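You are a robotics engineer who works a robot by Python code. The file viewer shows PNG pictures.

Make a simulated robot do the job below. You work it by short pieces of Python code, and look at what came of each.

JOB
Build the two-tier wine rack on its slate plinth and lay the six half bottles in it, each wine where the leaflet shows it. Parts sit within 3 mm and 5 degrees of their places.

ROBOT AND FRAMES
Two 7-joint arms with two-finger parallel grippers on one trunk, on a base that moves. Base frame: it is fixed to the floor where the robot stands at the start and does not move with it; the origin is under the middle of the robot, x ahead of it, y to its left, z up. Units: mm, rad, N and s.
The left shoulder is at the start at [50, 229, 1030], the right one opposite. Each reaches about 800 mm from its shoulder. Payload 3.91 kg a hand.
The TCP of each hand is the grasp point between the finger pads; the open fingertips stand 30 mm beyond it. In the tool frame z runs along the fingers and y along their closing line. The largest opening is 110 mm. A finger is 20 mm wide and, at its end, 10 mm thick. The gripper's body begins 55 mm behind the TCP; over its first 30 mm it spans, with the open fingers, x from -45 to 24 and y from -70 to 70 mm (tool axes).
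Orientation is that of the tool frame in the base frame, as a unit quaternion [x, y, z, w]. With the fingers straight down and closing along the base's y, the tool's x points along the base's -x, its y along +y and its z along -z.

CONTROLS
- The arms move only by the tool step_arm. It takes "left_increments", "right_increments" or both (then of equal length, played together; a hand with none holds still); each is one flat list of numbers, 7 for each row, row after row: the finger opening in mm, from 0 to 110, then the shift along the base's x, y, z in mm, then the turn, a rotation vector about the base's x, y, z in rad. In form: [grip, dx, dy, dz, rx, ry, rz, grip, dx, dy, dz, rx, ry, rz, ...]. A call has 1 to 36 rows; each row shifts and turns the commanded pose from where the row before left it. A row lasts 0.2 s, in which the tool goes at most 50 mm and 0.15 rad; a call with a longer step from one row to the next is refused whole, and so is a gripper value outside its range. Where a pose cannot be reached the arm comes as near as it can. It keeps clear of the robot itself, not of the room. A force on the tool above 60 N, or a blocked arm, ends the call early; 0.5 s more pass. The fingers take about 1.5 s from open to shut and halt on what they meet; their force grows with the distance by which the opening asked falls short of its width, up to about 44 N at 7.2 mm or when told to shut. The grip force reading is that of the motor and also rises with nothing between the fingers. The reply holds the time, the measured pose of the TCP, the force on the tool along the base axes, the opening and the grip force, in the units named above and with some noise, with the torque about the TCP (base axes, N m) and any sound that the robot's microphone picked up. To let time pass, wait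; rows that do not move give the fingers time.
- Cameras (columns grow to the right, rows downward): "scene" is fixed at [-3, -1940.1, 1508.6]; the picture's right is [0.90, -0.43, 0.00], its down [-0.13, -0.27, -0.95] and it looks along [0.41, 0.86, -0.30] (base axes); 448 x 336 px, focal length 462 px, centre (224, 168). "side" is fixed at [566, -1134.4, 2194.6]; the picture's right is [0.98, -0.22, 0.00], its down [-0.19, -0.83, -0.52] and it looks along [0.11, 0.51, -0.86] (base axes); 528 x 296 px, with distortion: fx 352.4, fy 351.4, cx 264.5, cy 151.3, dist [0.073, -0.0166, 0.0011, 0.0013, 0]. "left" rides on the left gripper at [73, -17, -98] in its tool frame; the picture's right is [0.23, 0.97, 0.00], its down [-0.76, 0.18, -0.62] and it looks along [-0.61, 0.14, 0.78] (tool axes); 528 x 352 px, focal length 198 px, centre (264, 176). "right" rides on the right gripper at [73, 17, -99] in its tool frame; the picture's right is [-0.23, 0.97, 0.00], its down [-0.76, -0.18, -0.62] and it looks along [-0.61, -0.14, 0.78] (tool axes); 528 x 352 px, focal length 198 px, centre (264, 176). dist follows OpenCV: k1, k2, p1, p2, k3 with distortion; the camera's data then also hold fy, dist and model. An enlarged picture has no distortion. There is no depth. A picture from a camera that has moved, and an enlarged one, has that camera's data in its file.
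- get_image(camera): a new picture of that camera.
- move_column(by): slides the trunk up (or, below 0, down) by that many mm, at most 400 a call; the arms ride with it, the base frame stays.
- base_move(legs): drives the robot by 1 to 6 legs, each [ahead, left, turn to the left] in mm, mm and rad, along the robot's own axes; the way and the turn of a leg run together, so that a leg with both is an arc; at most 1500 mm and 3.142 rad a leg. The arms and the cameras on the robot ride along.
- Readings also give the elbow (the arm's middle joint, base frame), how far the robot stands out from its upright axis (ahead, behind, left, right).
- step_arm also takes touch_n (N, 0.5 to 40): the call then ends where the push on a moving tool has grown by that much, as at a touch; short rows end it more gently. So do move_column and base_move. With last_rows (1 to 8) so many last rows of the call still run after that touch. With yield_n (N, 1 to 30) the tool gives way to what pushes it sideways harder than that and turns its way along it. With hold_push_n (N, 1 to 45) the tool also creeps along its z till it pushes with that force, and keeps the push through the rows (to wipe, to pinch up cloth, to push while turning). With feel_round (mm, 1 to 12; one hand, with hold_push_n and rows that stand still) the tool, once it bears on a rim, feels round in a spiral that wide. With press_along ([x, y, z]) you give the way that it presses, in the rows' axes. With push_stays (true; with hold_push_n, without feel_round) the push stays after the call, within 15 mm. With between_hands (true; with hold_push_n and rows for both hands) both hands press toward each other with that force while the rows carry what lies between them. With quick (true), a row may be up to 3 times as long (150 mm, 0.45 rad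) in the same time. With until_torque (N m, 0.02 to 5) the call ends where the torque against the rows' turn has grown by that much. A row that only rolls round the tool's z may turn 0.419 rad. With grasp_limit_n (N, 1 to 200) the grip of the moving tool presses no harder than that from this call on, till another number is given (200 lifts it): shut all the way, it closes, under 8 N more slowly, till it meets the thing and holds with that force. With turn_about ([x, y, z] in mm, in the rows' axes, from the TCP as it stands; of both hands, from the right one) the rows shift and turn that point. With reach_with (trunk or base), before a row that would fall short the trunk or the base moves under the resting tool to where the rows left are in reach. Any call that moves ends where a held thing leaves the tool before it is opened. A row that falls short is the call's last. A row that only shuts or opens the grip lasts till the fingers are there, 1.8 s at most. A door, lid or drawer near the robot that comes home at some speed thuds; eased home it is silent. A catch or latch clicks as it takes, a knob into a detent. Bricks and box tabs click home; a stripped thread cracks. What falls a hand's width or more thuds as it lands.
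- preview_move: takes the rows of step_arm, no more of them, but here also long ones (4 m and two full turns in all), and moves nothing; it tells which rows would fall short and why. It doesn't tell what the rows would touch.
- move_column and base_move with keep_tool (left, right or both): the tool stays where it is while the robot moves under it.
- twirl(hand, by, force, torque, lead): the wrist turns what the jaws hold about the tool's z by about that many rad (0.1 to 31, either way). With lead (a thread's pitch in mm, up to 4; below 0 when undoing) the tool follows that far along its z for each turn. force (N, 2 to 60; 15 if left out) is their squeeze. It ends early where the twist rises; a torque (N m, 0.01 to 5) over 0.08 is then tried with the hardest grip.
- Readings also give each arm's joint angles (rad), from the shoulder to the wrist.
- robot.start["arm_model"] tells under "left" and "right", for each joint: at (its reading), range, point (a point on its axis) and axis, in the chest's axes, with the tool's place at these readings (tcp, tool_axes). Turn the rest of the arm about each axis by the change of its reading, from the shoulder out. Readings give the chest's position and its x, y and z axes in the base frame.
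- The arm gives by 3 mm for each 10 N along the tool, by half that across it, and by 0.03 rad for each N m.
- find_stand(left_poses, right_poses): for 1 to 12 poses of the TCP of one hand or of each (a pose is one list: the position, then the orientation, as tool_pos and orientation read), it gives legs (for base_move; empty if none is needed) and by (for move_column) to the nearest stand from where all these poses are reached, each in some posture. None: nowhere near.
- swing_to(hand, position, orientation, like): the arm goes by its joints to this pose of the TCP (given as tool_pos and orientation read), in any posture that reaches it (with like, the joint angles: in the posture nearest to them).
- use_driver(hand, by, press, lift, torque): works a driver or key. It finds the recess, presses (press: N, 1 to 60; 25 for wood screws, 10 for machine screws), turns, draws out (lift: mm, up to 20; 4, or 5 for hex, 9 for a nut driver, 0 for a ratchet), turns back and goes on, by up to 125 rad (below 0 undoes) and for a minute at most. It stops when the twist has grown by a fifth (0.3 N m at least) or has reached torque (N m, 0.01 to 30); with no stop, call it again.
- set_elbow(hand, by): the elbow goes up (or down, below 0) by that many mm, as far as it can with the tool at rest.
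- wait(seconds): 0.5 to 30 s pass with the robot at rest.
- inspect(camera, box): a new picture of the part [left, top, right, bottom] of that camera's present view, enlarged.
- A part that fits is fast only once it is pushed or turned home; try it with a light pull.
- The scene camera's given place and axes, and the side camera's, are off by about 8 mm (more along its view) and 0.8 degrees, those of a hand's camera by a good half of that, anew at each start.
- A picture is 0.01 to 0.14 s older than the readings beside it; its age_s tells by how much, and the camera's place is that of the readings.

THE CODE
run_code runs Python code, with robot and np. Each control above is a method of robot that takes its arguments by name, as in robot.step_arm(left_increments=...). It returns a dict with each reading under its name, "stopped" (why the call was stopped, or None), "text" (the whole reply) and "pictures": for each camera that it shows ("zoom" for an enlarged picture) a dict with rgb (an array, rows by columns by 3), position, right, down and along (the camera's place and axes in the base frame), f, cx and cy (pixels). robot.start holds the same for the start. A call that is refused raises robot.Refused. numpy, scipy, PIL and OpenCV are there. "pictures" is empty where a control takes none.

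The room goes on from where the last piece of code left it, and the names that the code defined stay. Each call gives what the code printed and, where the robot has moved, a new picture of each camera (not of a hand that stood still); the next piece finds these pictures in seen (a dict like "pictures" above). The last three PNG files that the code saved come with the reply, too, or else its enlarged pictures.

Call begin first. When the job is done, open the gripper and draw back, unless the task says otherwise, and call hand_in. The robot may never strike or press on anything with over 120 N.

Request:
begin()

```text
The code runs in /workdir/runs/start0.
time: 0.0
left_tool_pos: [454.0, 18.0, 1075.4]
left_orientation: [0.0, 1.0, 0.0, 0.0]
left_contact_force: [0.0, 0.3, -0.3]
left_moment: [-0.06, 0.0, 0.01]
left_opening: 110.0
left_finger_force: 0.0
left_joint angles: [1.958, 0.192, -1.354, 1.285, -1.265, 1.943, -1.95]
left_elbow: [332.2, 266.4, 1148.7]
right_tool_pos: [318.0, -269.0, 1078.3]
right_orientation: [-0.001, 1.0, 0.0, 0.0]
right_contact_force: [-0.3, 0.2, -0.8]
right_moment: [-0.03, -0.02, 0.01]
right_opening: 110.0
right_finger_force: 0.0
right_joint angles: [-0.106, 2.258, 0.641, 2.012, -0.75, 1.639, -2.402]
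right_elbow: [87.6, -459.3, 1234.3]
trunk travel left (down, up): [-250.0, 253.0]
robot x, y, heading: [2.7, -1.6, -0.002]
stands out: [499.0, 295.0, 336.0, 535.0]
chest position: [1.7, -0.3, 1031.3]
chest axes: [[1.0, 0.0, 0.0], [0.0, 1.0, 0.0], [0.0, 0.0, 1.0]]
at 0 s; pictures: scene, right, left, side
```

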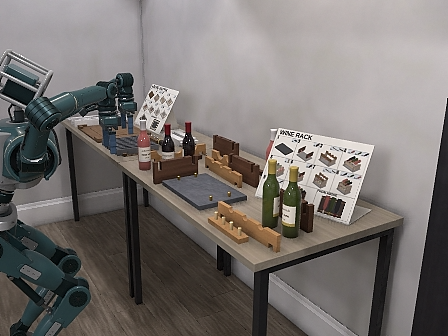

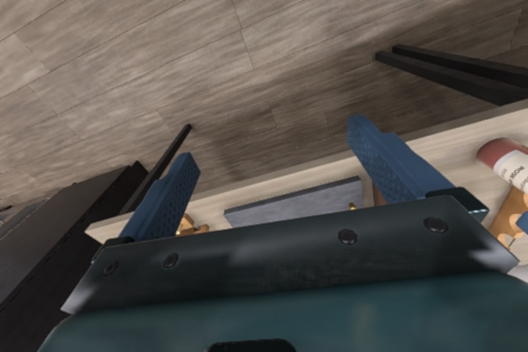

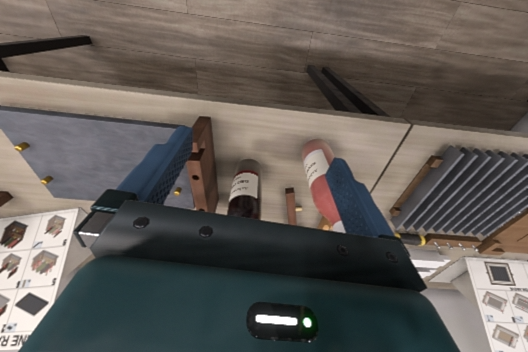

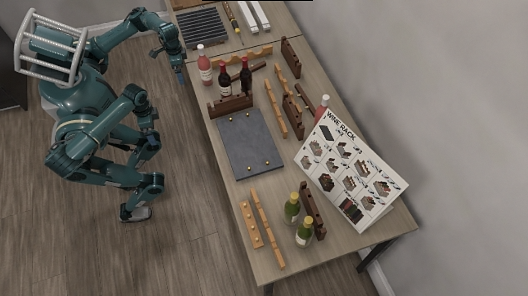

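```python
from PIL import Image
import cv2
print(robot.start.keys())
print(robot.start['arm_model'])
def save(p,name,scale=1):
    im=Image.fromarray(np.asarray(p['rgb']).astype(np.uint8))
    if scale!=1: im=im.resize((int(im.width*scale),int(im.height*scale)),Image.LANCZOS)
    im.save(name)
r=robot.inspect(camera='scene',box=[250,120,380,230]); p=r['pictures']['zoom']; print(p['rgb'].shape, {k:v for k,v in p.items() if k!='rgb'}); save(p,'a.png')
r=robot.inspect(camera='side',box=[290,100,415,240]); save(r['pictures']['zoom'],'b.png')
r=robot.inspect(camera='side',box=[180,30,340,150]); save(r['pictures']['zoom'],'c.png')
```

```text
dict_keys(['stopped', 'text', 'time', 'left_tool_pos', 'left_orientation', 'left_contact_force', 'left_moment', 'left_opening', 'left_finger_force', 'left_joint angles', 'left_elbow', 'right_tool_pos', 'right_orientation', 'right_contact_force', 'right_moment', 'right_opening', 'right_finger_force', 'right_joint angles', 'right_elbow', 'trunk travel left (down, up)', 'robot x, y, heading', 'stands out', 'chest position', 'chest axes', 'pictures', 'arm_model'])
{'left': {'at': [1.95896, 0.19268, -1.35385, 1.28491, -1.26484, 1.94273, -1.94883], 'range': [[-1.15192, 2.96706], [-0.40143, 2.56563], [-2.56563, 2.56563], [0.03491, 2.51327], [-2.86234, 2.86234], [-2.00713, 2.00713], [-3.00197, 3.00197]], 'point': [[50.0, 164.6, 0.0], [50.0, 229.0, 0.0], [134.5, 246.8, 34.6], [333.5, 269.2, 120.6], [383.4, 195.2, 161.1], [453.6, 18.6, 235.3], [453.6, 18.6, 180.3]], 'axis': [[0.0, -1.0, 0.0], [-0.3785, 0.0, 0.9256], [-0.9085, -0.1915, -0.3715], [0.4078, -0.2113, -0.8883], [-0.3442, 0.8655, -0.3638], [0.9293, 0.3694, -0.0003], [0.0001, 0.0006, 1.0]], 'slides': [False, False, False, False, False, False, False], 'tcp': [453.6, 18.5, 45.3], 'tool_axes':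 [[-1.0, -0.0003, 0.0001], [-0.0003, 1.0, -0.0006], [-0.0001, -0.0006, -1.0]]}, 'right': {'at': [-0.10664, 2.25846, 0.63984, 2.01254, -0.74962, 1.63852, -2.4014], 'range': [[-1.15192, 2.96706], [-0.40143, 2.56563], [-2.56563, 2.56563], [0.03491, 2.51327], [-2.86234, 2.86234], [-2.00713, 2.00713], [-3.00197, 3.00197]], 'point': [[50.0, -164.6, 0.0], [50.0, -229.0, 0.0], [56.3, -300.9, 58.7], [87.9, -461.0, 203.1], [167.1, -407.1, 224.2], [317.3, -269.8, 238.0], [317.3, -269.8, 183.0]], 'axis': [[0.0, -1.0, 0.0], [-0.9943, 0.0, 0.1065], [0.0676, -0.7727, 0.6311], [-0.5277, 0.5091, 0.6799], [0.7365, 0.673, 0.0677], [-0.6745, 0.7382, 0.0001], [-0.0001, 0.0001, -1.0]], 'slides': [False, False, False, False, False, False, False], 'tcp': [317.3, -269.8, 48.0], 'tool_axes': [[-1.0, -0.0001, 0.0001], [-0.0001, 1.0, 0.0001], [-0.0001, 0.0001, -1.0]]}}
(336, 448, 3) {'position': array([   -3. , -1940.1,  1508.6]), 'right': array([ 0.9049, -0.4256,  0.    ]), 'down': array([-0.1279, -0.2719, -0.9538]), 'along': array([ 0.4059,  0.8631, -0.3005]), 'f': 1409.9, 'cx': -54.0, 'cy': 146.6, 'age_s': 0.091}
at 0 s; pictures: a.png, b.png, c.png
```

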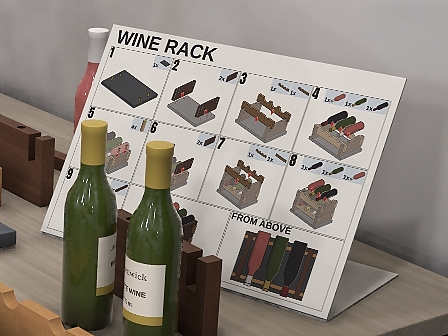

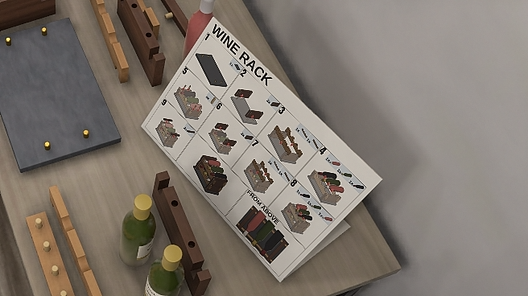

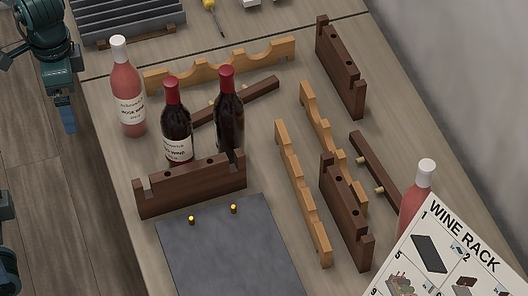

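```python
def zoom(cam,box,name,scale=2):
    r=robot.inspect(camera=cam,box=box); p=r['pictures']['zoom']; save(p,name,scale); return p
zoom('scene',[270,125,340,180],'a.png');
zoom('scene',[305,140,380,196],'b.png');
zoom('scene',[295,175,365,228],'c.png');
```

```text
at 0 s; pictures: a.png, b.png, c.png
```

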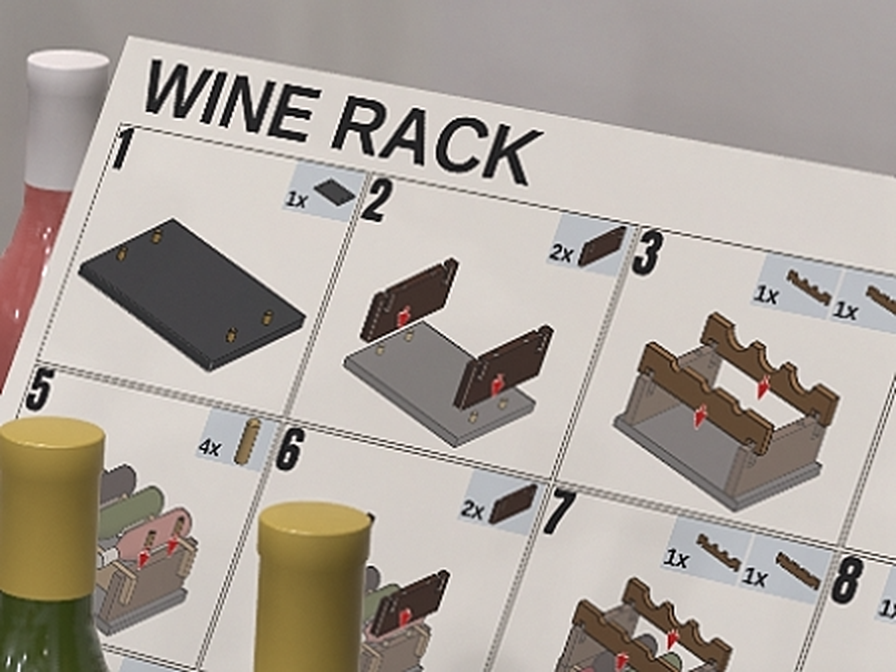

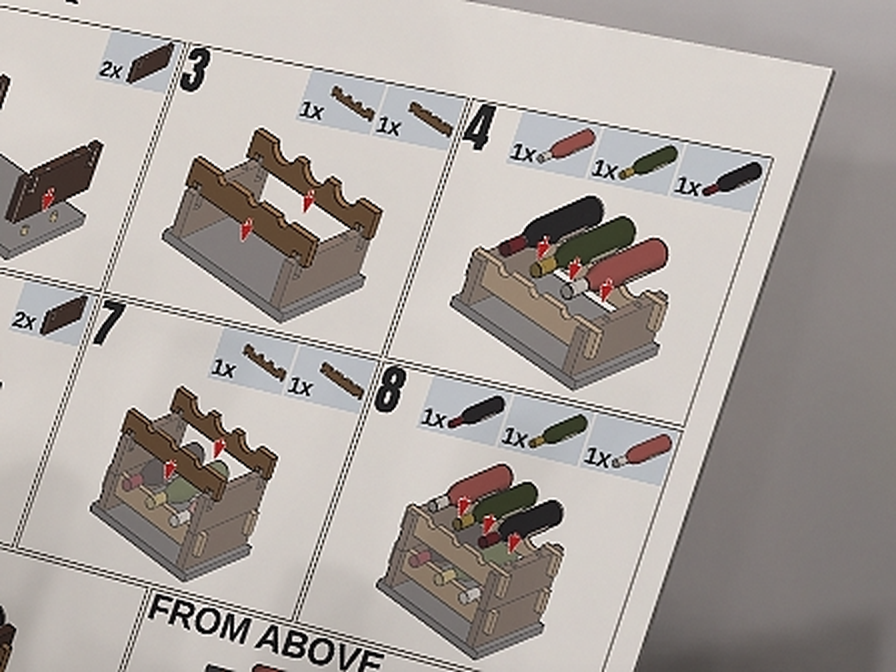

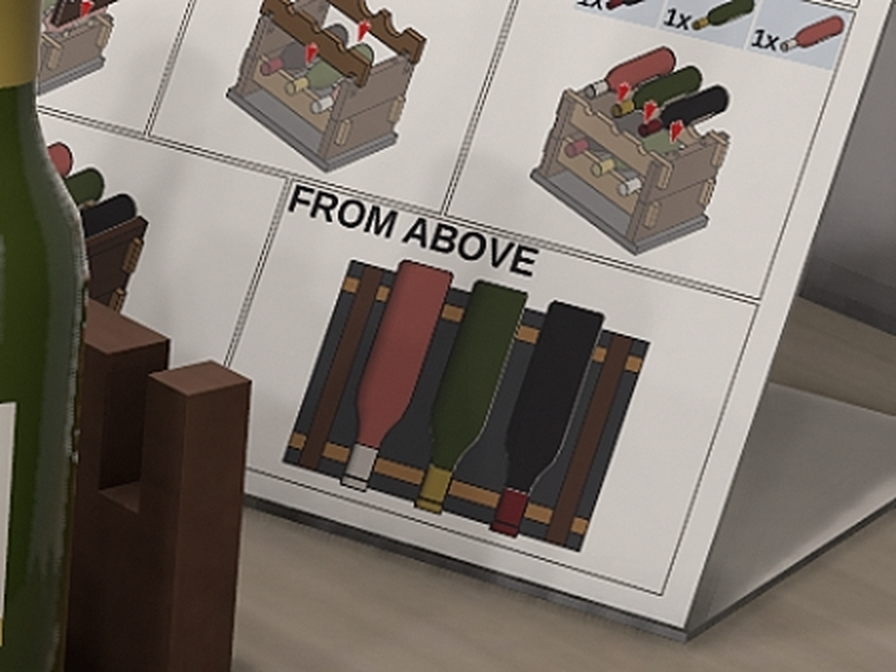

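```python
zoom('side',[290,105,380,170],'a.png');
zoom('side',[300,150,410,235],'b.png');
zoom('side',[215,150,345,285],'c.png');
```

```text
at 0 s; pictures: a.png, b.png, c.png
```

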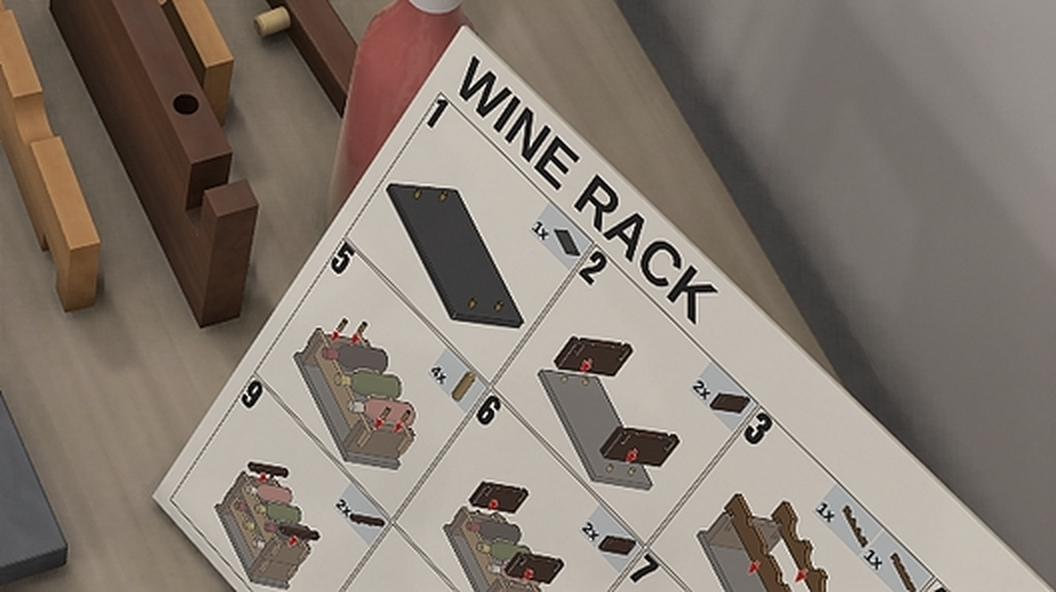

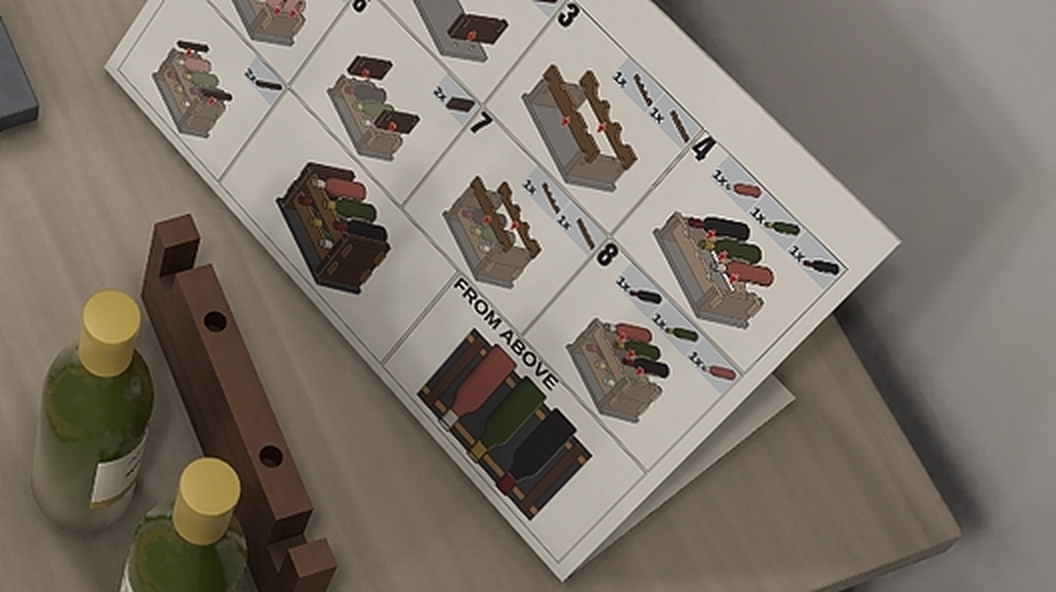

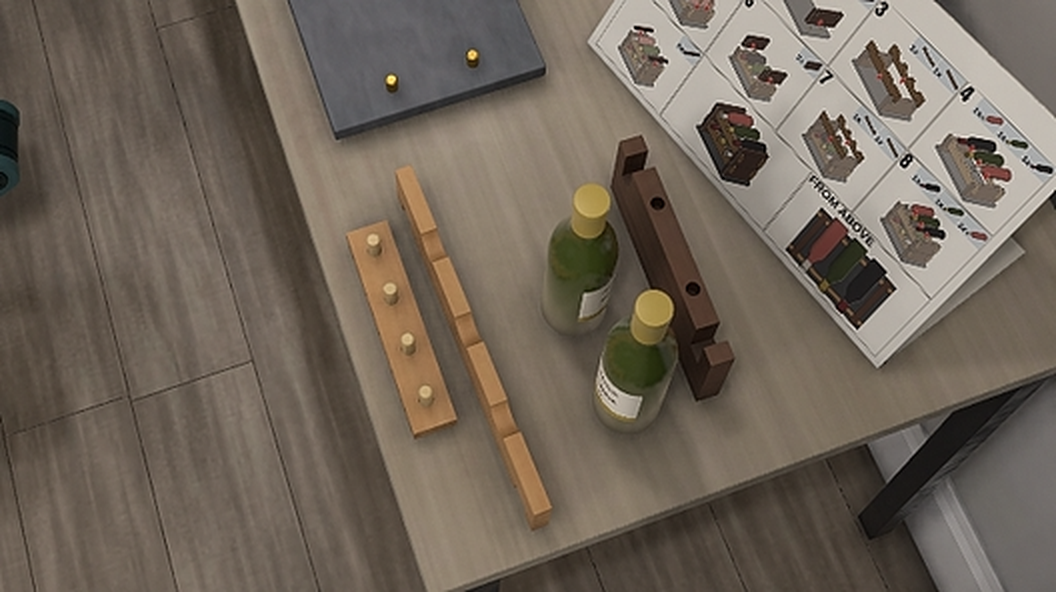

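```python
Z={}
Z['s1']=zoom('scene',[125,110,265,215],'a.png');
Z['s2']=zoom('scene',[190,155,330,260],'b.png');
Z['d1']=zoom('side',[190,25,330,104],'c.png');
for k,p in Z.items(): print(k,p['rgb'].shape,{a:v for a,v in p.items() if a!='rgb'})
for k,p in robot.start['pictures'].items(): print(k,p['rgb'].shape,{a:v for a,v in p.items() if a!='rgb'})
```

```text
s1 (336, 448, 3) {'position': array([   -3. , -1940.1,  1508.6]), 'right': array([ 0.9049, -0.4256,  0.    ]), 'down': array([-0.1279, -0.2719, -0.9538]), 'along': array([ 0.4059,  0.8631, -0.3005]), 'f': 1477.0, 'cx': 316.8, 'cy': 185.6, 'age_s': 0.091}
s2 (336, 448, 3) {'position': array([   -3. , -1940.1,  1508.6]), 'right': array([ 0.9049, -0.4256,  0.    ]), 'down': array([-0.1279, -0.2719, -0.9538]), 'along': array([ 0.4059,  0.8631, -0.3005]), 'f': 1477.0, 'cx': 108.8, 'cy': 41.6, 'age_s': 0.091}
d1 (296, 528, 3) {'position': array([  566. , -1134.4,  2194.6]), 'right': array([ 0.9751, -0.2216,  0.    ]), 'down': array([-0.1895, -0.834 , -0.5182]), 'along': array([ 0.1148,  0.5053, -0.8553]), 'f': 1331.3, 'cx': 281.0, 'cy': 474.8, 'age_s': 0.038}
scene (336, 448, 3) {'position': array([   -3. , -1940.1,  1508.6]), 'right': array([ 0.9049, -0.4256,  0.    ]), 'down': array([-0.1279, -0.2719, -0.9538]), 'along': array([ 0.4059,  0.8631, -0.3005]), 'f': 461.6, 'cx': 224.0, 'cy': 168.0, 'age_s': 0.091}
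right (352, 528, 3) {'position': array([ 244.1, -253.4, 1176.9]), 'right': array([ 2.281e-01,  9.737e-01, -4.000e-04]), 'down': array([ 0.7611, -0.1781,  0.6238]), 'along': array([ 0.6073, -0.1427, -0.7816]), 'f': 198.0, 'cx': 264.0, 'cy': 176.0, 'age_s': 0.02}
left (352, 528, 3) {'position': array([ 382.5,    2.1, 1171.4]), 'right': array([-0.2269,  0.9739,  0.0012]), 'down': array([0.7619, 0.1768, 0.6231]), 'along': array([ 0.6067,  0.1422, -0.7821]), 'f': 198.0, 'cx': 264.0, 'cy': 176.0, 'age_s': 0.028}
side (296, 528, 3) {'position': array([  566. , -1134.4,  2194.6]), 'right': array([ 0.9751, -0.2216,  0.    ]), 'down': array([-0.1895, -0.834 , -0.5182]), 'along': array([ 0.1148,  0.5053, -0.8553]), 'f': 352.4, 'cx': 264.5, 'cy': 151.3, 'fy': 351.4, 'dist': array([ 0.073 , -0.0166,  0.0011,  0.0013,  0.    ]), 'model': 'radial', 'age_s': 0.038}
at 0 s; pictures: a.png, b.png, c.png
```

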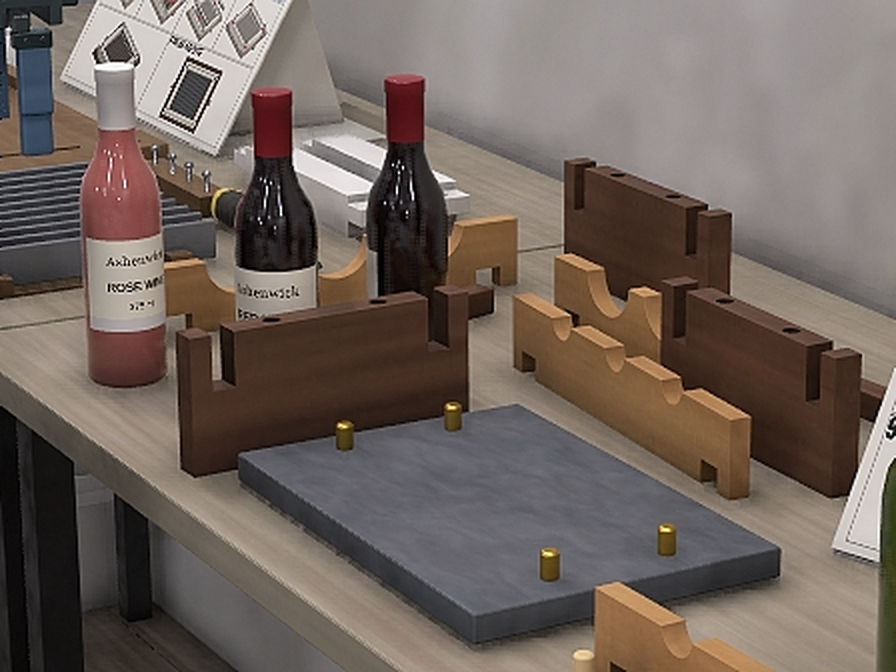

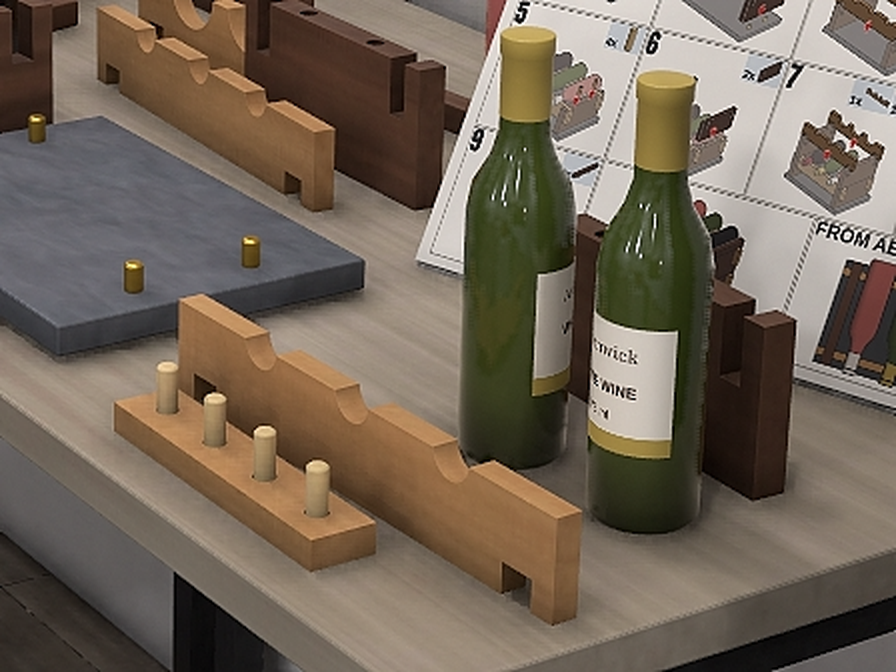

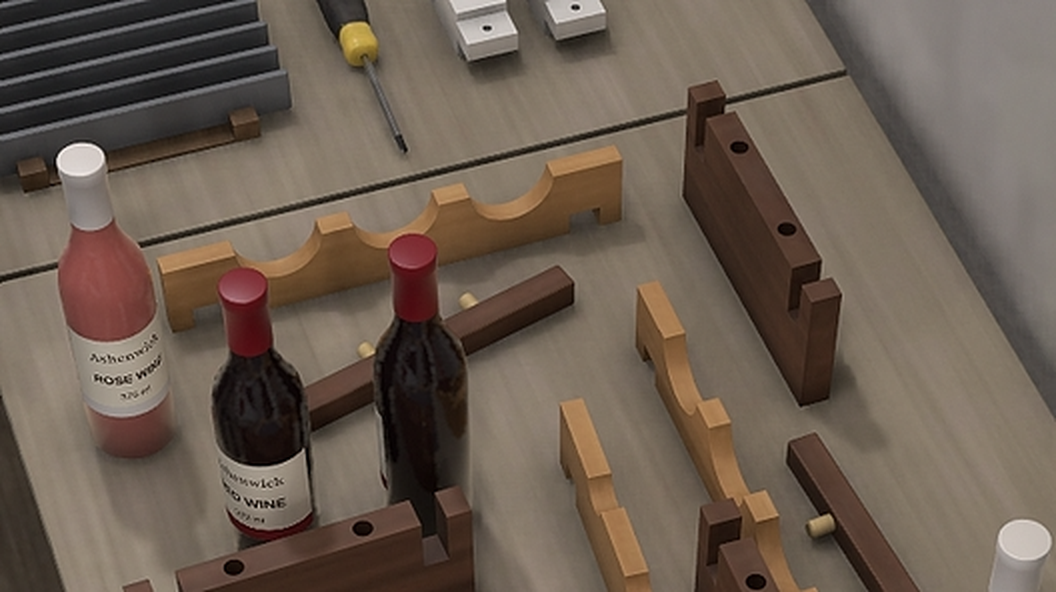

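```python
Z['d2']=zoom('side',[215,150,345,285],'c.png');
Z['d3']=zoom('side',[190,70,340,185],'b.png');
def ray(p,u,v,s=1):
    u=u/s; v=v/s
    d=np.array(p['along'])+np.array(p['right'])*(u-p['cx'])/p['f']+np.array(p['down'])*(v-p['cy'])/p.get('fy',p['f'])
    return np.array(p['position'],float), d/np.linalg.norm(d)
def tri(rays):
    A=np.zeros((3,3)); b=np.zeros(3)
    for o,d in rays:
        M=np.eye(3)-np.outer(d,d); A+=M; b+=M@o
    x=np.linalg.solve(A,b)
    res=[np.linalg.norm((np.eye(3)-np.outer(d,d))@(x-o)) for o,d in rays]
    return x,res
def onz(p,u,v,z,s=1):
    o,d=ray(p,u,v,s); return o+d*(z-o[2])/d[2]
def proj(p,X):
    X=np.atleast_2d(X)-np.array(p['position'])
    z=X@np.array(p['along'])
    return np.stack([p['cx']+p['f']*(X@np.array(p['right']))/z,p['cy']+p.get('fy',p['f'])*(X@np.array(p['down']))/z],1)
np.set_printoptions(precision=1,suppress=True,linewidth=160)
for n,a,b in [('rose',('s1',114,68),('d1',81,158)),('red1',('s1',271,93),('d1',243,285)),('red2',('s1',405,79),('d1',412,250)),
  ('g1',('s2',528,35),('d2',592,202)),('g2',('s2',666,80),('d2',653,309)),
  ('pin a',('s2',134,264),('d2',392,79)),('pin b',('s2',251,240),('d2',473,54)),
  ('plinth corner',('s2',59,325),('d2',336,132)),('plinth corner2',('s2',364,260),('d2',545,67)),
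  ('dowel4',('s2',317,464),('d2',425,392)),('dowel1',('s2',167,365),('d2',373,240)),
  ('sideD bottom',('s2',757,499),('d2',697,399)),('sideD top',('s2',762,324),('d2',712,366)),
  ('rail bottom',('s2',556,625),('d2',534,531)),('rail top',('s2',557,518),('d2',531,514)),
  ]:
    x,res=tri([ray(Z[a[0]],a[1],a[2],2),ray(Z[b[0]],b[1],b[2],2)]); print(n,x,np.array(res))
```

```text
rose [ 556.8  135.9 1072.6] [1.3 1.3]
red1 [ 634.9   11.8 1071.1] [1.3 1.3]
red2 [ 736.8   17.2 1071.2] [0.6 0.6]
g1 [ 777.4 -666.4 1067.2] [1.4 1.4]
g2 [ 799.8 -761.6 1066.6] [0.9 0.9]
pin a [ 659.7 -417.8  871.4] [2.1 2.1]
pin b [ 742.5 -407.6  870.3] [1.9 1.9]
plinth corner [ 596.6 -453.8  856.1] [2.6 2.6]
plinth corner2 [ 810.4 -428.2  853.2] [1.9 1.9]
dowel4 [ 625.9 -726.2  876.1] [2.3 2.3]
dowel1 [ 609.2 -579.1  876.7] [2.4 2.4]
sideD bottom [ 863.4 -771.8  828.4] [1.1 1.1]
sideD top [ 860.5 -773.7  929.2] [2.8 2.8]
rail bottom [ 693.1 -849.7  829.6] [2.3 2.3]
rail top [ 690.  -848.9  886.9] [0.7 0.7]
at 0 s; pictures: c.png, b.png
```

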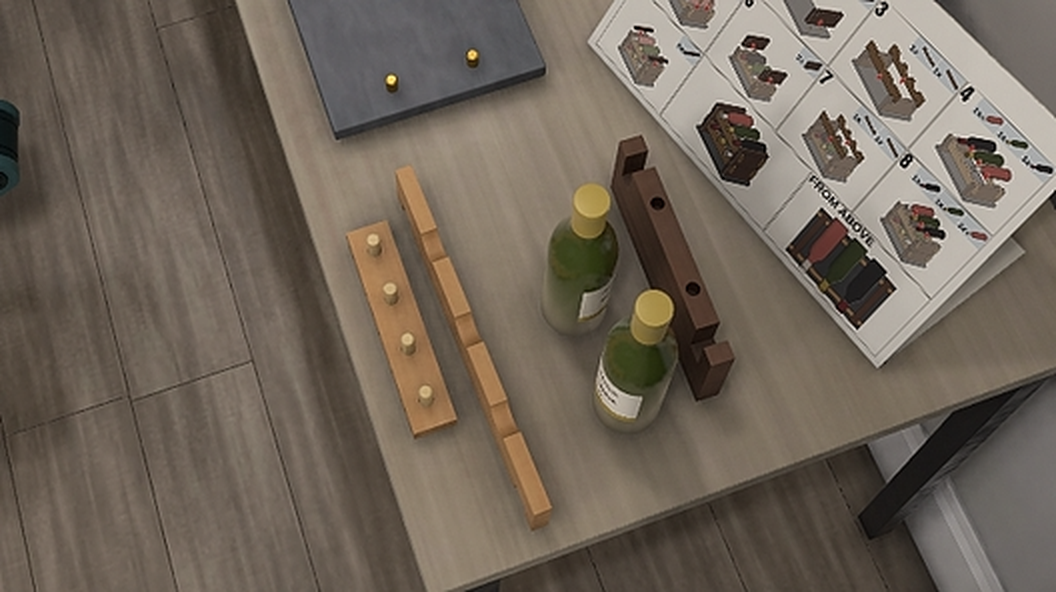

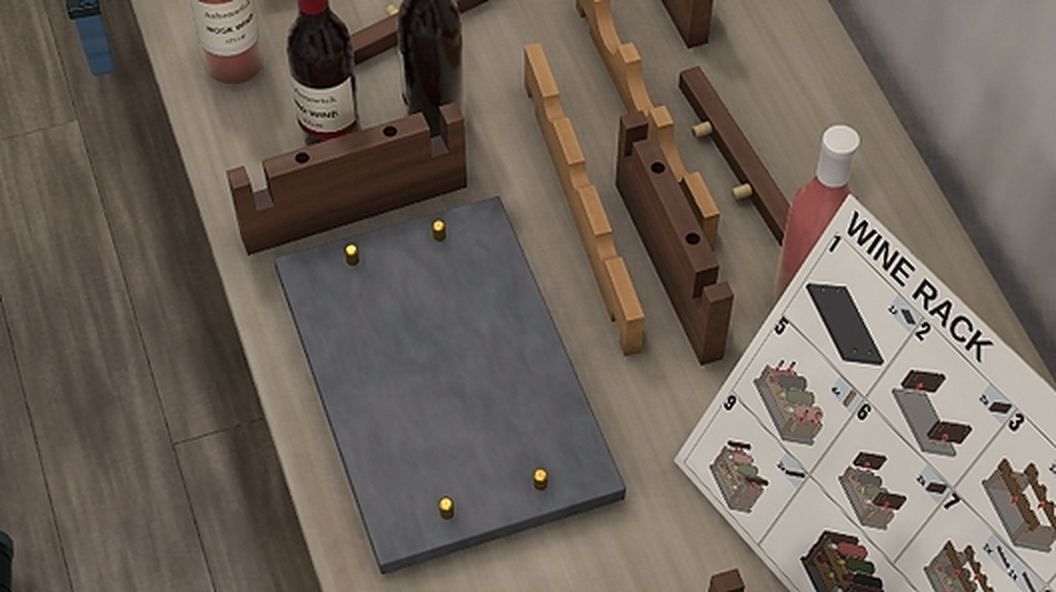

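```python
def ortho(pics,z,x0,x1,y0,y1,res=1.0,grid=100,name='a.png'):
    # image: up = +x, left = +y
    ys=np.arange(y1,y0,-res); xs=np.arange(x1,x0,-res)
    YY,XX=np.meshgrid(ys,xs)
    P=np.stack([XX.ravel(),YY.ravel(),np.full(XX.size,z)],1)
    out=np.zeros((len(xs),len(ys),3),np.uint8)
    for p in pics:
        uv=proj(p,P).reshape(len(xs),len(ys),2).astype(np.float32)-0.5
        im=cv2.remap(np.ascontiguousarray(p['rgb']).astype(np.uint8),uv[...,0],uv[...,1],cv2.INTER_CUBIC)
        h,w=p['rgb'].shape[:2]
        m=(uv[...,0]>1)&(uv[...,0]<w-2)&(uv[...,1]>1)&(uv[...,1]<h-2)
        out[m]=im[m]
    if grid:
        o2=out.copy()
        for x in np.arange(np.ceil(x0/grid)*grid,x1,grid):
            r=int(round((x1-x)/res)); cv2.line(o2,(0,r),(out.shape[1],r),(0,255,255),1); cv2.putText(out,str(int(x)),(2,r-2),0,0.45,(255,255,0),1)
        for y in np.arange(np.ceil(y0/grid)*grid,y1,grid):
            c=int(round((y1-y)/res)); cv2.line(o2,(c,0),(c,out.shape[0]),(0,255,255),1); cv2.putText(out,str(int(y)),(c+2,12),0,0.45,(255,255,0),1)
        out=cv2.addWeighted(out,0.7,o2,0.3,0)
    if name: Image.fromarray(out).save(name)
    return out
pp=[]
for b in [[150,0,450,296],[170,20,270,76],[250,20,350,76],[180,65,280,121],[260,65,360,121],[200,110,300,166],[280,110,380,166],[210,155,310,211],[290,155,390,211],[225,200,325,256],[305,200,405,256],[235,240,335,296]]:
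    pp.append(robot.inspect(camera='side',box=b)['pictures']['zoom'])
ortho(pp,830,420,1300,-1000,350,res=1.1,name='a.png');
```

```text
at 0 s; pictures: a.png
```

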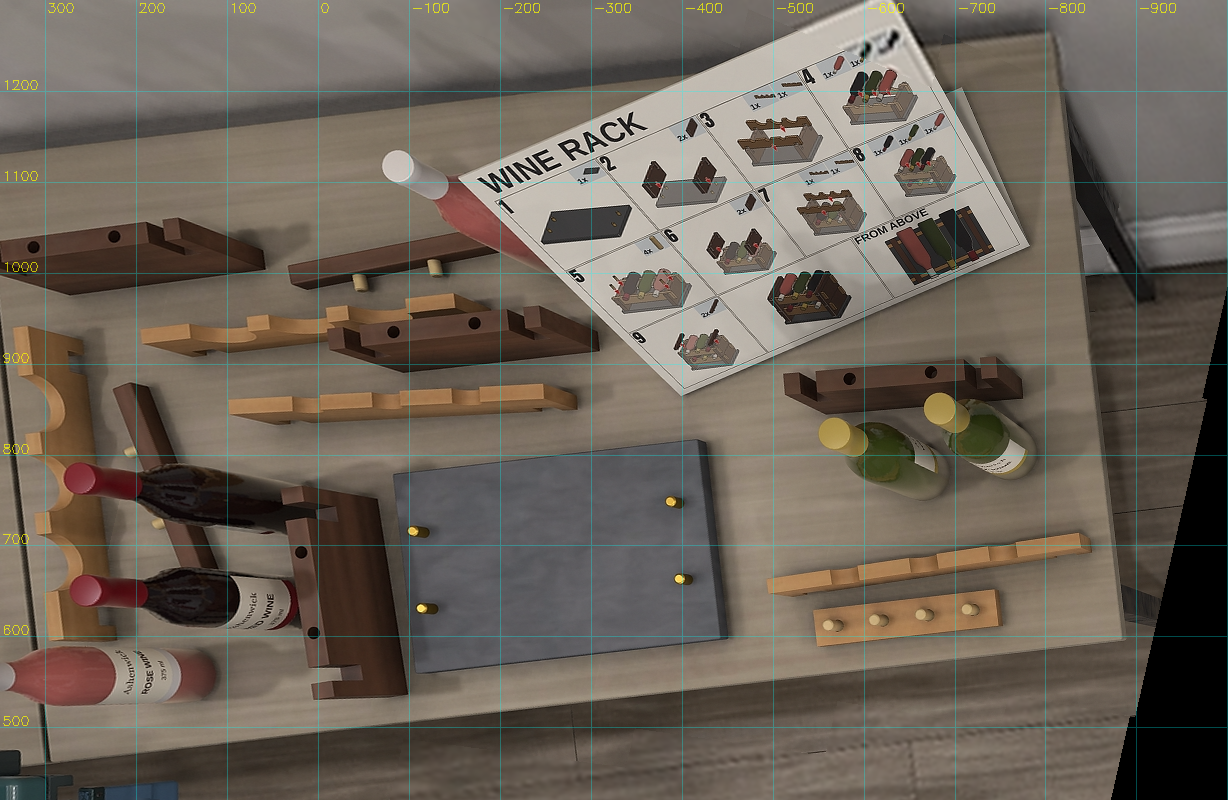

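```python
import time
Z['r1']=zoom('scene',[0,60,150,170],'a.png');
Z['r2']=zoom('scene',[0,150,240,336],'b.png');
Z['r3']=zoom('side',[0,0,260,240],'c.png');
print(robot.start['text'])
```

```text
time: 0.0
left_tool_pos: [454.0, 18.0, 1075.4]
left_orientation: [0.0, 1.0, 0.0, 0.0]
left_contact_force: [0.0, 0.3, -0.3]
left_moment: [-0.06, 0.0, 0.01]
left_opening: 110.0
left_finger_force: 0.0
left_joint angles: [1.958, 0.192, -1.354, 1.285, -1.265, 1.943, -1.95]
left_elbow: [332.2, 266.4, 1148.7]
right_tool_pos: [318.0, -269.0, 1078.3]
right_orientation: [-0.001, 1.0, 0.0, 0.0]
right_contact_force: [-0.3, 0.2, -0.8]
right_moment: [-0.03, -0.02, 0.01]
right_opening: 110.0
right_finger_force: 0.0
right_joint angles: [-0.106, 2.258, 0.641, 2.012, -0.75, 1.639, -2.402]
right_elbow: [87.6, -459.3, 1234.3]
trunk travel left (down, up): [-250.0, 253.0]
robot x, y, heading: [2.7, -1.6, -0.002]
stands out: [499.0, 295.0, 336.0, 535.0]
chest position: [1.7, -0.3, 1031.3]
chest axes: [[1.0, 0.0, 0.0], [0.0, 1.0, 0.0], [0.0, 0.0, 1.0]]
at 0 s; pictures: a.png, b.png, c.png
```

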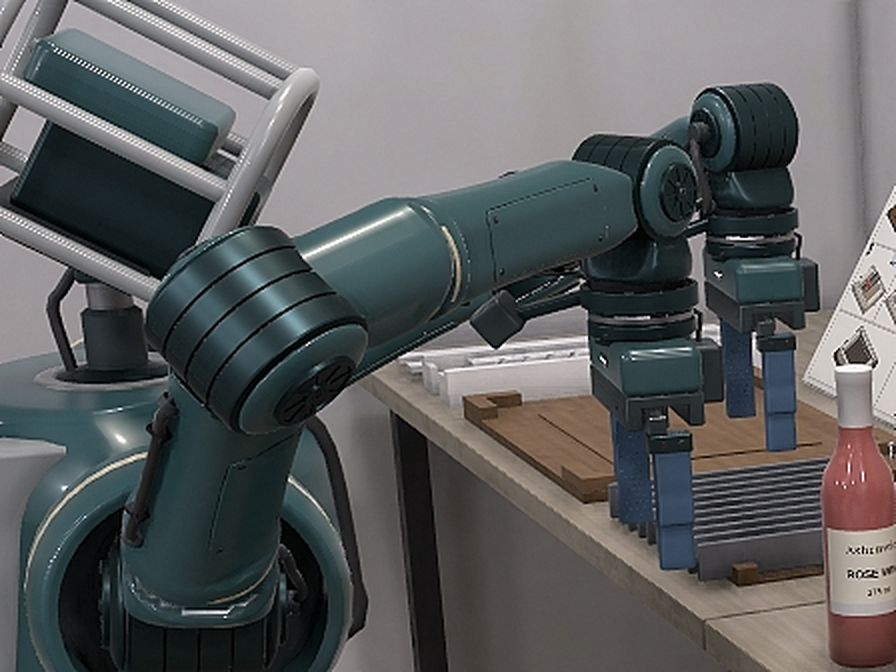

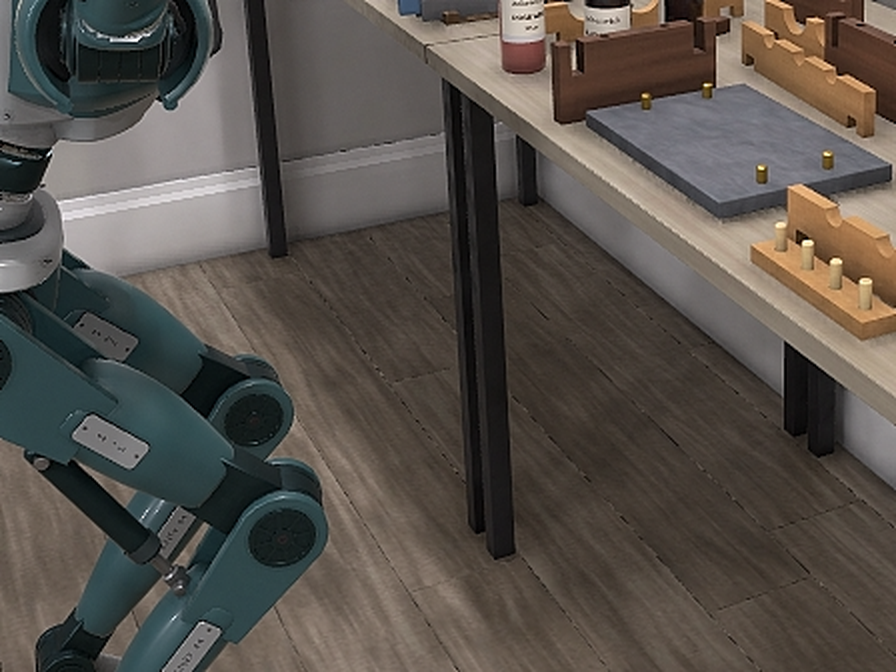

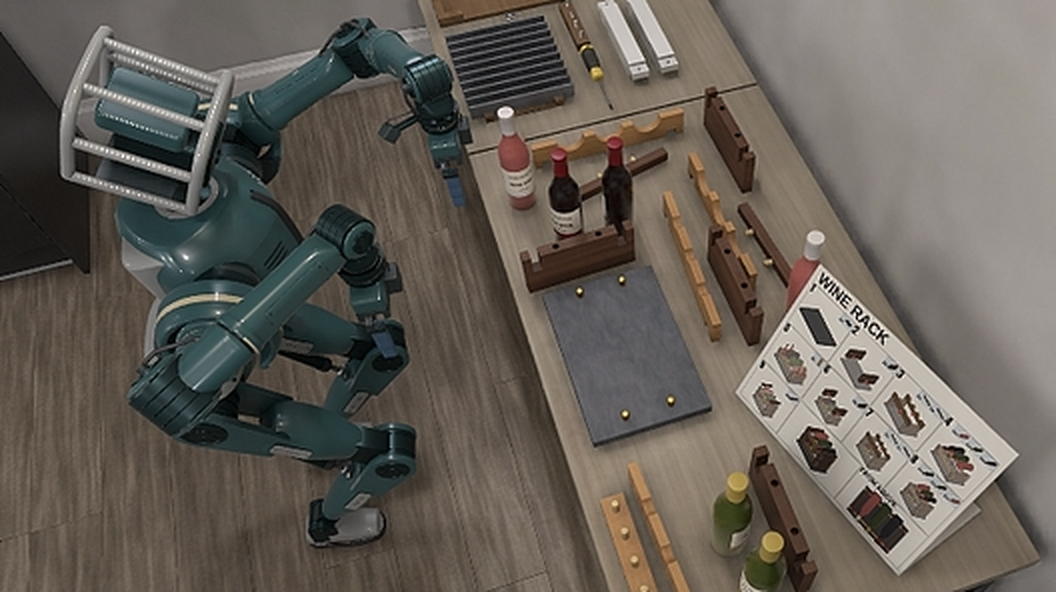

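```python
from scipy.spatial.transform import Rotation as Rot
from scipy.optimize import least_squares
S=dict(robot.start)
GRIP={'left':110.0,'right':110.0}
def upd(r):
    for k,v in r.items():
        if k!='pictures': S[k]=v
    return r
def pos(h): return np.array(S[h+'_tool_pos'],float)
def ori(h): return Rot.from_quat(S[h+'_orientation'])
def show(h=None):
    for a in ([h] if h else ['left','right']):
        R=ori(a).as_matrix()
        print(a,'p',pos(a),'x',np.round(R[:,0],3).tolist(),'z',np.round(R[:,2],3).tolist(),'F',S[a+'_contact_force'],'M',S[a+'_moment'],'open',S[a+'_opening'],'gf',S[a+'_finger_force'],'\n   q',S[a+'_joint angles'],'elb',S[a+'_elbow'])
    print('t',S['time'],'base',S['robot x, y, heading'],'chest',S['chest position'],'out',S['stands out'],'stopped',S['stopped'])
AM=robot.start['arm_model']
def fk(h,q,chest=None,axes=None):
    m=AM[h]; T=np.eye(4); pts=[]
    for i in range(7):
        p=np.array(m['point'][i]); a=np.array(m['axis'][i]); a=a/np.linalg.norm(a)
        pts.append(T[:3,:3]@p+T[:3,3])
        R=Rot.from_rotvec(a*(q[i]-m['at'][i])).as_matrix()
        Ti=np.eye(4); Ti[:3,:3]=R; Ti[:3,3]=p-R@p; T=T@Ti
    tcp=T[:3,:3]@np.array(m['tcp'])+T[:3,3]; Rt=T[:3,:3]@np.array(m['tool_axes']).T
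    c=np.array(S['chest position'] if chest is None else chest); A=np.array(S['chest axes'] if axes is None else axes).T
    return A@tcp+c, A@Rt, np.array(pts)@A.T+c
r=upd(robot.move_column(by=200)); print(r['text'])
print(fk('left',S['left_joint angles']))
zoom('scene',[0,100,280,336],'b.png');
```

```text
time: 3.1
left_tool_pos: [453.7, 18.5, 1274.0]
left_orientation: [0.0, 1.0, 0.0, 0.0]
left_contact_force: [-0.9, 0.4, 0.4]
left_moment: [0.01, 0.03, -0.02]
left_opening: 110.0
left_finger_force: 0.0
left_joint angles: [1.962, 0.194, -1.356, 1.285, -1.262, 1.941, -1.95]
left_elbow: [332.6, 271.2, 1349.0]
right_tool_pos: [316.2, -270.7, 1277.2]
right_orientation: [-0.001, 1.0, 0.0, 0.0]
right_contact_force: [0.5, -0.5, 0.6]
right_moment: [-0.02, 0.02, 0.01]
right_opening: 110.0
right_finger_force: 0.0
right_joint angles: [-0.106, 2.258, 0.641, 2.012, -0.749, 1.639, -2.402]
right_elbow: [85.8, -461.1, 1430.2]
trunk travel left (down, up): [-450.0, 53.0]
robot x, y, heading: [2.7, -1.6, -0.002]
stands out: [499.0, 295.0, 336.0, 536.0]
chest position: [0.9, 0.2, 1229.3]
chest axes: [[1.0, 0.0, -0.0001], [0.0, 1.0, 0.0], [0.0001, 0.0, 1.0]]
(array([ 454.4,   19. , 1275.3]), array([[-1., -0.,  0.],
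       [-0.,  1., -0.],
       [-0., -0., -1.]]), array([[  50.9,  164.8, 1229.3],
       [  50.9,  229.2, 1229.3],
       [ 135.3,  247.1, 1264.1],
       [ 334. ,  269.8, 1350.7],
       [ 384. ,  195.8, 1391.2],
       [ 454.3,   19.3, 1465.3],
       [ 454.3,   19.2, 1410.3]]))
at 3 s; pictures: scene, right, left, side, b.png
```

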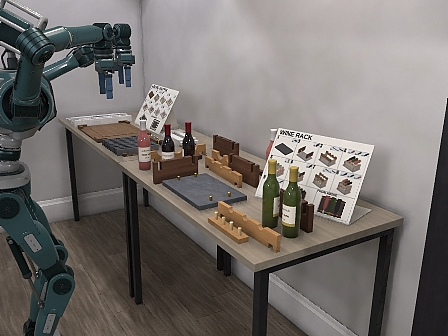

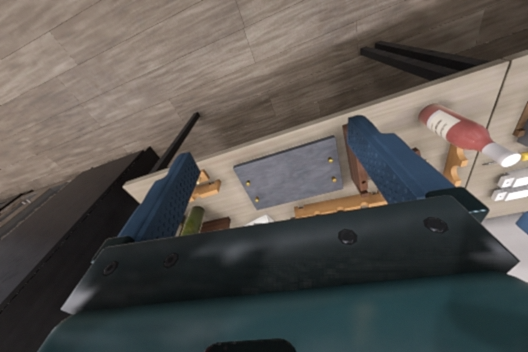

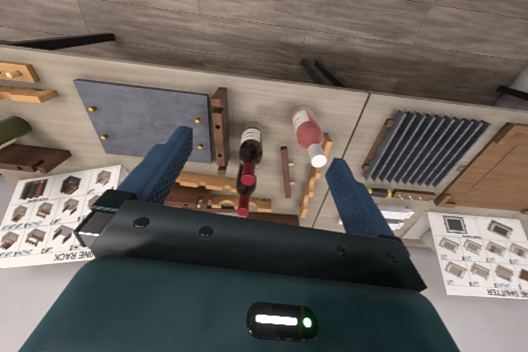

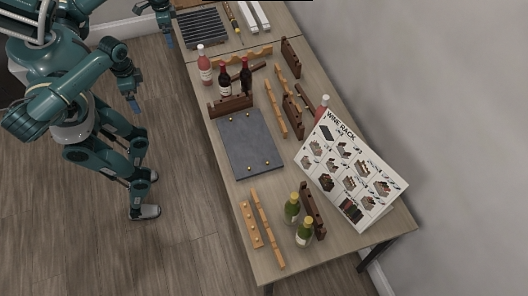

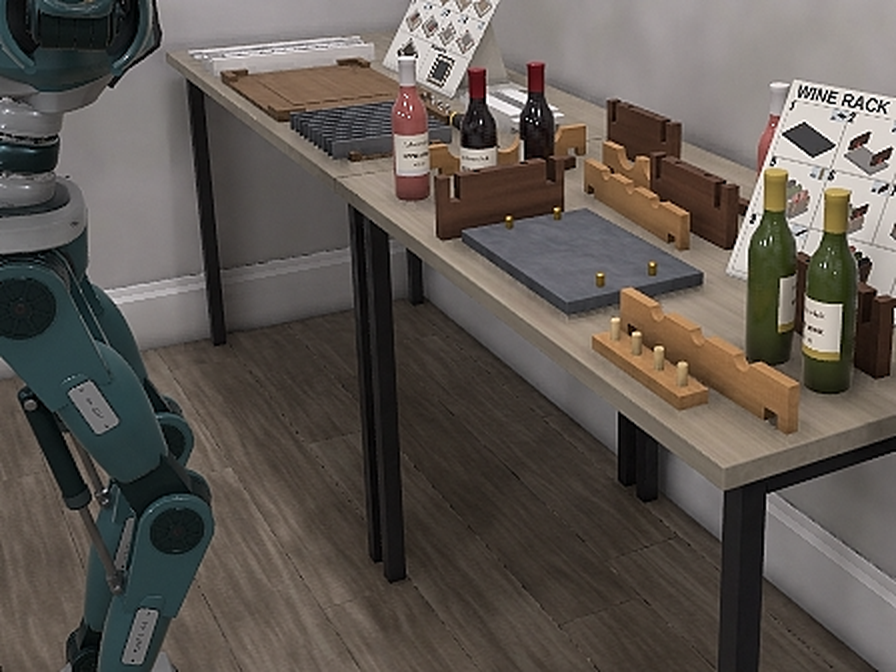

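```python
TH=np.radians(6.5); P0=np.array([685.,-281.,0.])
def RT(): return Rot.from_euler('z',TH)
def W(u,v,z): return P0+RT().apply([u,v,z])
def Tt(p): return RT().inv().apply(np.array(p,float)-P0)
DOWN=Rot.from_quat([0,1,0,0])
def TO(yaw=0,pitch=0,roll=0):
    # yaw (deg) about vertical rel. table frame; pitch>0 tilts fingers forward (away from camera side)
    return RT()*Rot.from_euler('z',yaw,degrees=True)*Rot.from_euler('y',-pitch,degrees=True)*DOWN*Rot.from_euler('z',roll,degrees=True)
def pose(p,R): return list(map(float,p))+list(map(float,R.as_quat()))
for nm,p,R in [('B',[1000,170,915],TO(90)),('C',[915,-195,915],TO(90)),('cap2',[1015,-95,860],TO(90))]:
    r=robot.find_stand(left_poses=[pose(p,R)]); print(nm,r['text'])
print(TO(0,20).as_matrix().round(2).tolist())
```

```text
B legs: [[300.0, 0.0, 0.0], [0.0, 0.0, -0.524]]
by: -100.0
C legs: [[375.0, -375.0, 0.0]]
by: -100.0
cap2 legs: [[300.0, -150.0, 0.0], [0.0, 0.0, -1.047]]
by: -200.0
[[-0.93, -0.11, 0.34], [-0.11, 0.99, 0.04], [-0.34, -0.0, -0.94]]
at 3 s; pictures: scene, side
```

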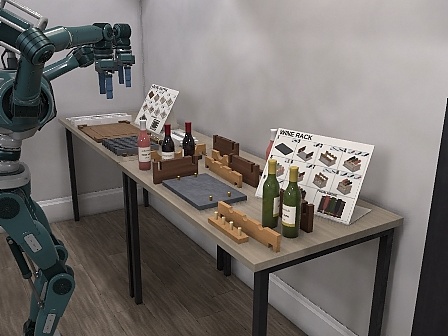

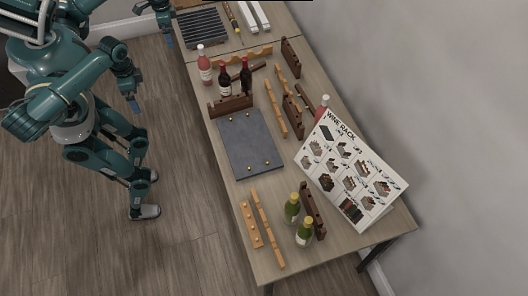

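```python
def base_T():
    x,y,h=S['robot x, y, heading']; p=Tt([x,y,0]); return p[0],p[1],np.degrees(h-TH)
def drive(u,v,hd=0,order='tr',**kw):
    x,y,h=S['robot x, y, heading']; tgt=W(u,v,0); H=TH+np.radians(hd)
    d=tgt[:2]-[x,y]
    def loc(h): return [float(d[0]*np.cos(h)+d[1]*np.sin(h)),float(-d[0]*np.sin(h)+d[1]*np.cos(h))]
    legs=[]
    if abs(H-h)<0.01: legs=[loc(h)+[0.0]]
    elif np.linalg.norm(d)<3: legs=[[0,0,float(H-h)]]
    elif order=='tr': legs=[loc(h)+[0.0],[0,0,float(H-h)]]
    else: legs=[[0,0,float(H-h)],loc(H)+[0.0]]
    r=upd(robot.base_move(legs=legs,**kw)); print('base',np.round(base_T(),1),r['stopped']); return r
def rows_for(p0,R0,p1,R1,grip,vmax=35,wmax=0.10,nmin=1,ease=True):
    d=np.array(p1,float)-p0; w=(R1*R0.inv()).as_rotvec()
    n=int(max(np.ceil(np.linalg.norm(d)/vmax),np.ceil(np.linalg.norm(w)/wmax),nmin))
    if ease and n>=2:
        wt=np.array([0.5]+[1.0]*(n-1)+[0.5])
    else: wt=np.ones(n)
    wt=wt/wt.sum()
    return [[float(grip)]+list(map(float,d*a))+list(map(float,w*a)) for a in wt]
def run_rows(h,rows,**kw):
    r=None
    for i in range(0,len(rows),36):
        r=upd(robot.step_arm(**{h+'_increments':[x for row in rows[i:i+36] for x in row]},**kw))
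        if r['stopped']: print('STOPPED',r['stopped']); break
    return r
def preview(h,p,R):
    d=np.array(p,float)-pos(h); w=(R*ori(h).inv()).as_rotvec()
    r=robot.preview_move(**{h+'_increments':[GRIP[h]]+list(map(float,d))+list(map(float,w))}); return r['text']
def move(h,p=None,R=None,grip=None,vmax=35,wmax=0.10,nmin=1,**kw):
    if grip is not None: GRIP[h]=float(grip)
    p=pos(h) if p is None else np.array(p,float); R=ori(h) if R is None else R
    r=run_rows(h,rows_for(pos(h),ori(h),p,R,GRIP[h],vmax,wmax,nmin),**kw)
    e=pos(h)-p; ea=np.degrees((ori(h)*R.inv()).magnitude())
    if np.linalg.norm(e)>3 or ea>1.5: print('  off by',e,round(ea,2),'deg')
    return r
def rel(h,d,w=(0,0,0),grip=None,vmax=35,wmax=0.1,nmin=1,**kw):
    if grip is not None: GRIP[h]=float(grip)
    return run_rows(h,rows_for(np.zeros(3),Rot.identity(),np.array(d,float),Rot.from_rotvec(w),GRIP[h],vmax,wmax,nmin),**kw)
def grip(h,g,n=1,**kw):
    GRIP[h]=float(g); return run_rows(h,[[float(g),0,0,0,0,0,0]]*n,**kw)
r=drive(-410,0,0,order='rt'); print(r['text'])
```

```text
base [-406.3    4.9    0.3] None
time: 7.3
left_tool_pos: [728.4, -247.9, 1274.6]
left_orientation: [-0.06, 0.998, 0.0, 0.0]
left_contact_force: [-0.2, 0.3, 0.0]
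left_moment: [-0.01, -0.01, 0.0]
left_opening: 110.0
left_finger_force: 0.0
left_joint angles: [1.962, 0.192, -1.356, 1.283, -1.262, 1.943, -1.95]
left_elbow: [580.7, -15.4, 1349.5]
right_tool_pos: [627.9, -549.9, 1279.0]
right_orientation: [-0.059, 0.998, 0.0, 0.0]
right_contact_force: [0.0, -0.5, 1.0]
right_moment: [0.0, -0.02, 0.04]
right_opening: 110.0
right_finger_force: 0.0
right_joint angles: [-0.106, 2.258, 0.641, 2.011, -0.749, 1.641, -2.402]
right_elbow: [422.2, -769.8, 1432.7]
trunk travel left (down, up): [-449.0, 54.0]
robot x, y, heading: [280.8, -322.1, 0.118]
stands out: [498.0, 295.0, 336.0, 535.0]
chest position: [280.5, -319.8, 1228.6]
chest axes: [[0.993, 0.1184, 0.0002], [-0.1184, 0.993, -0.0003], [-0.0002, 0.0003, 1.0]]
at 7 s; pictures: scene, right, left, side
```

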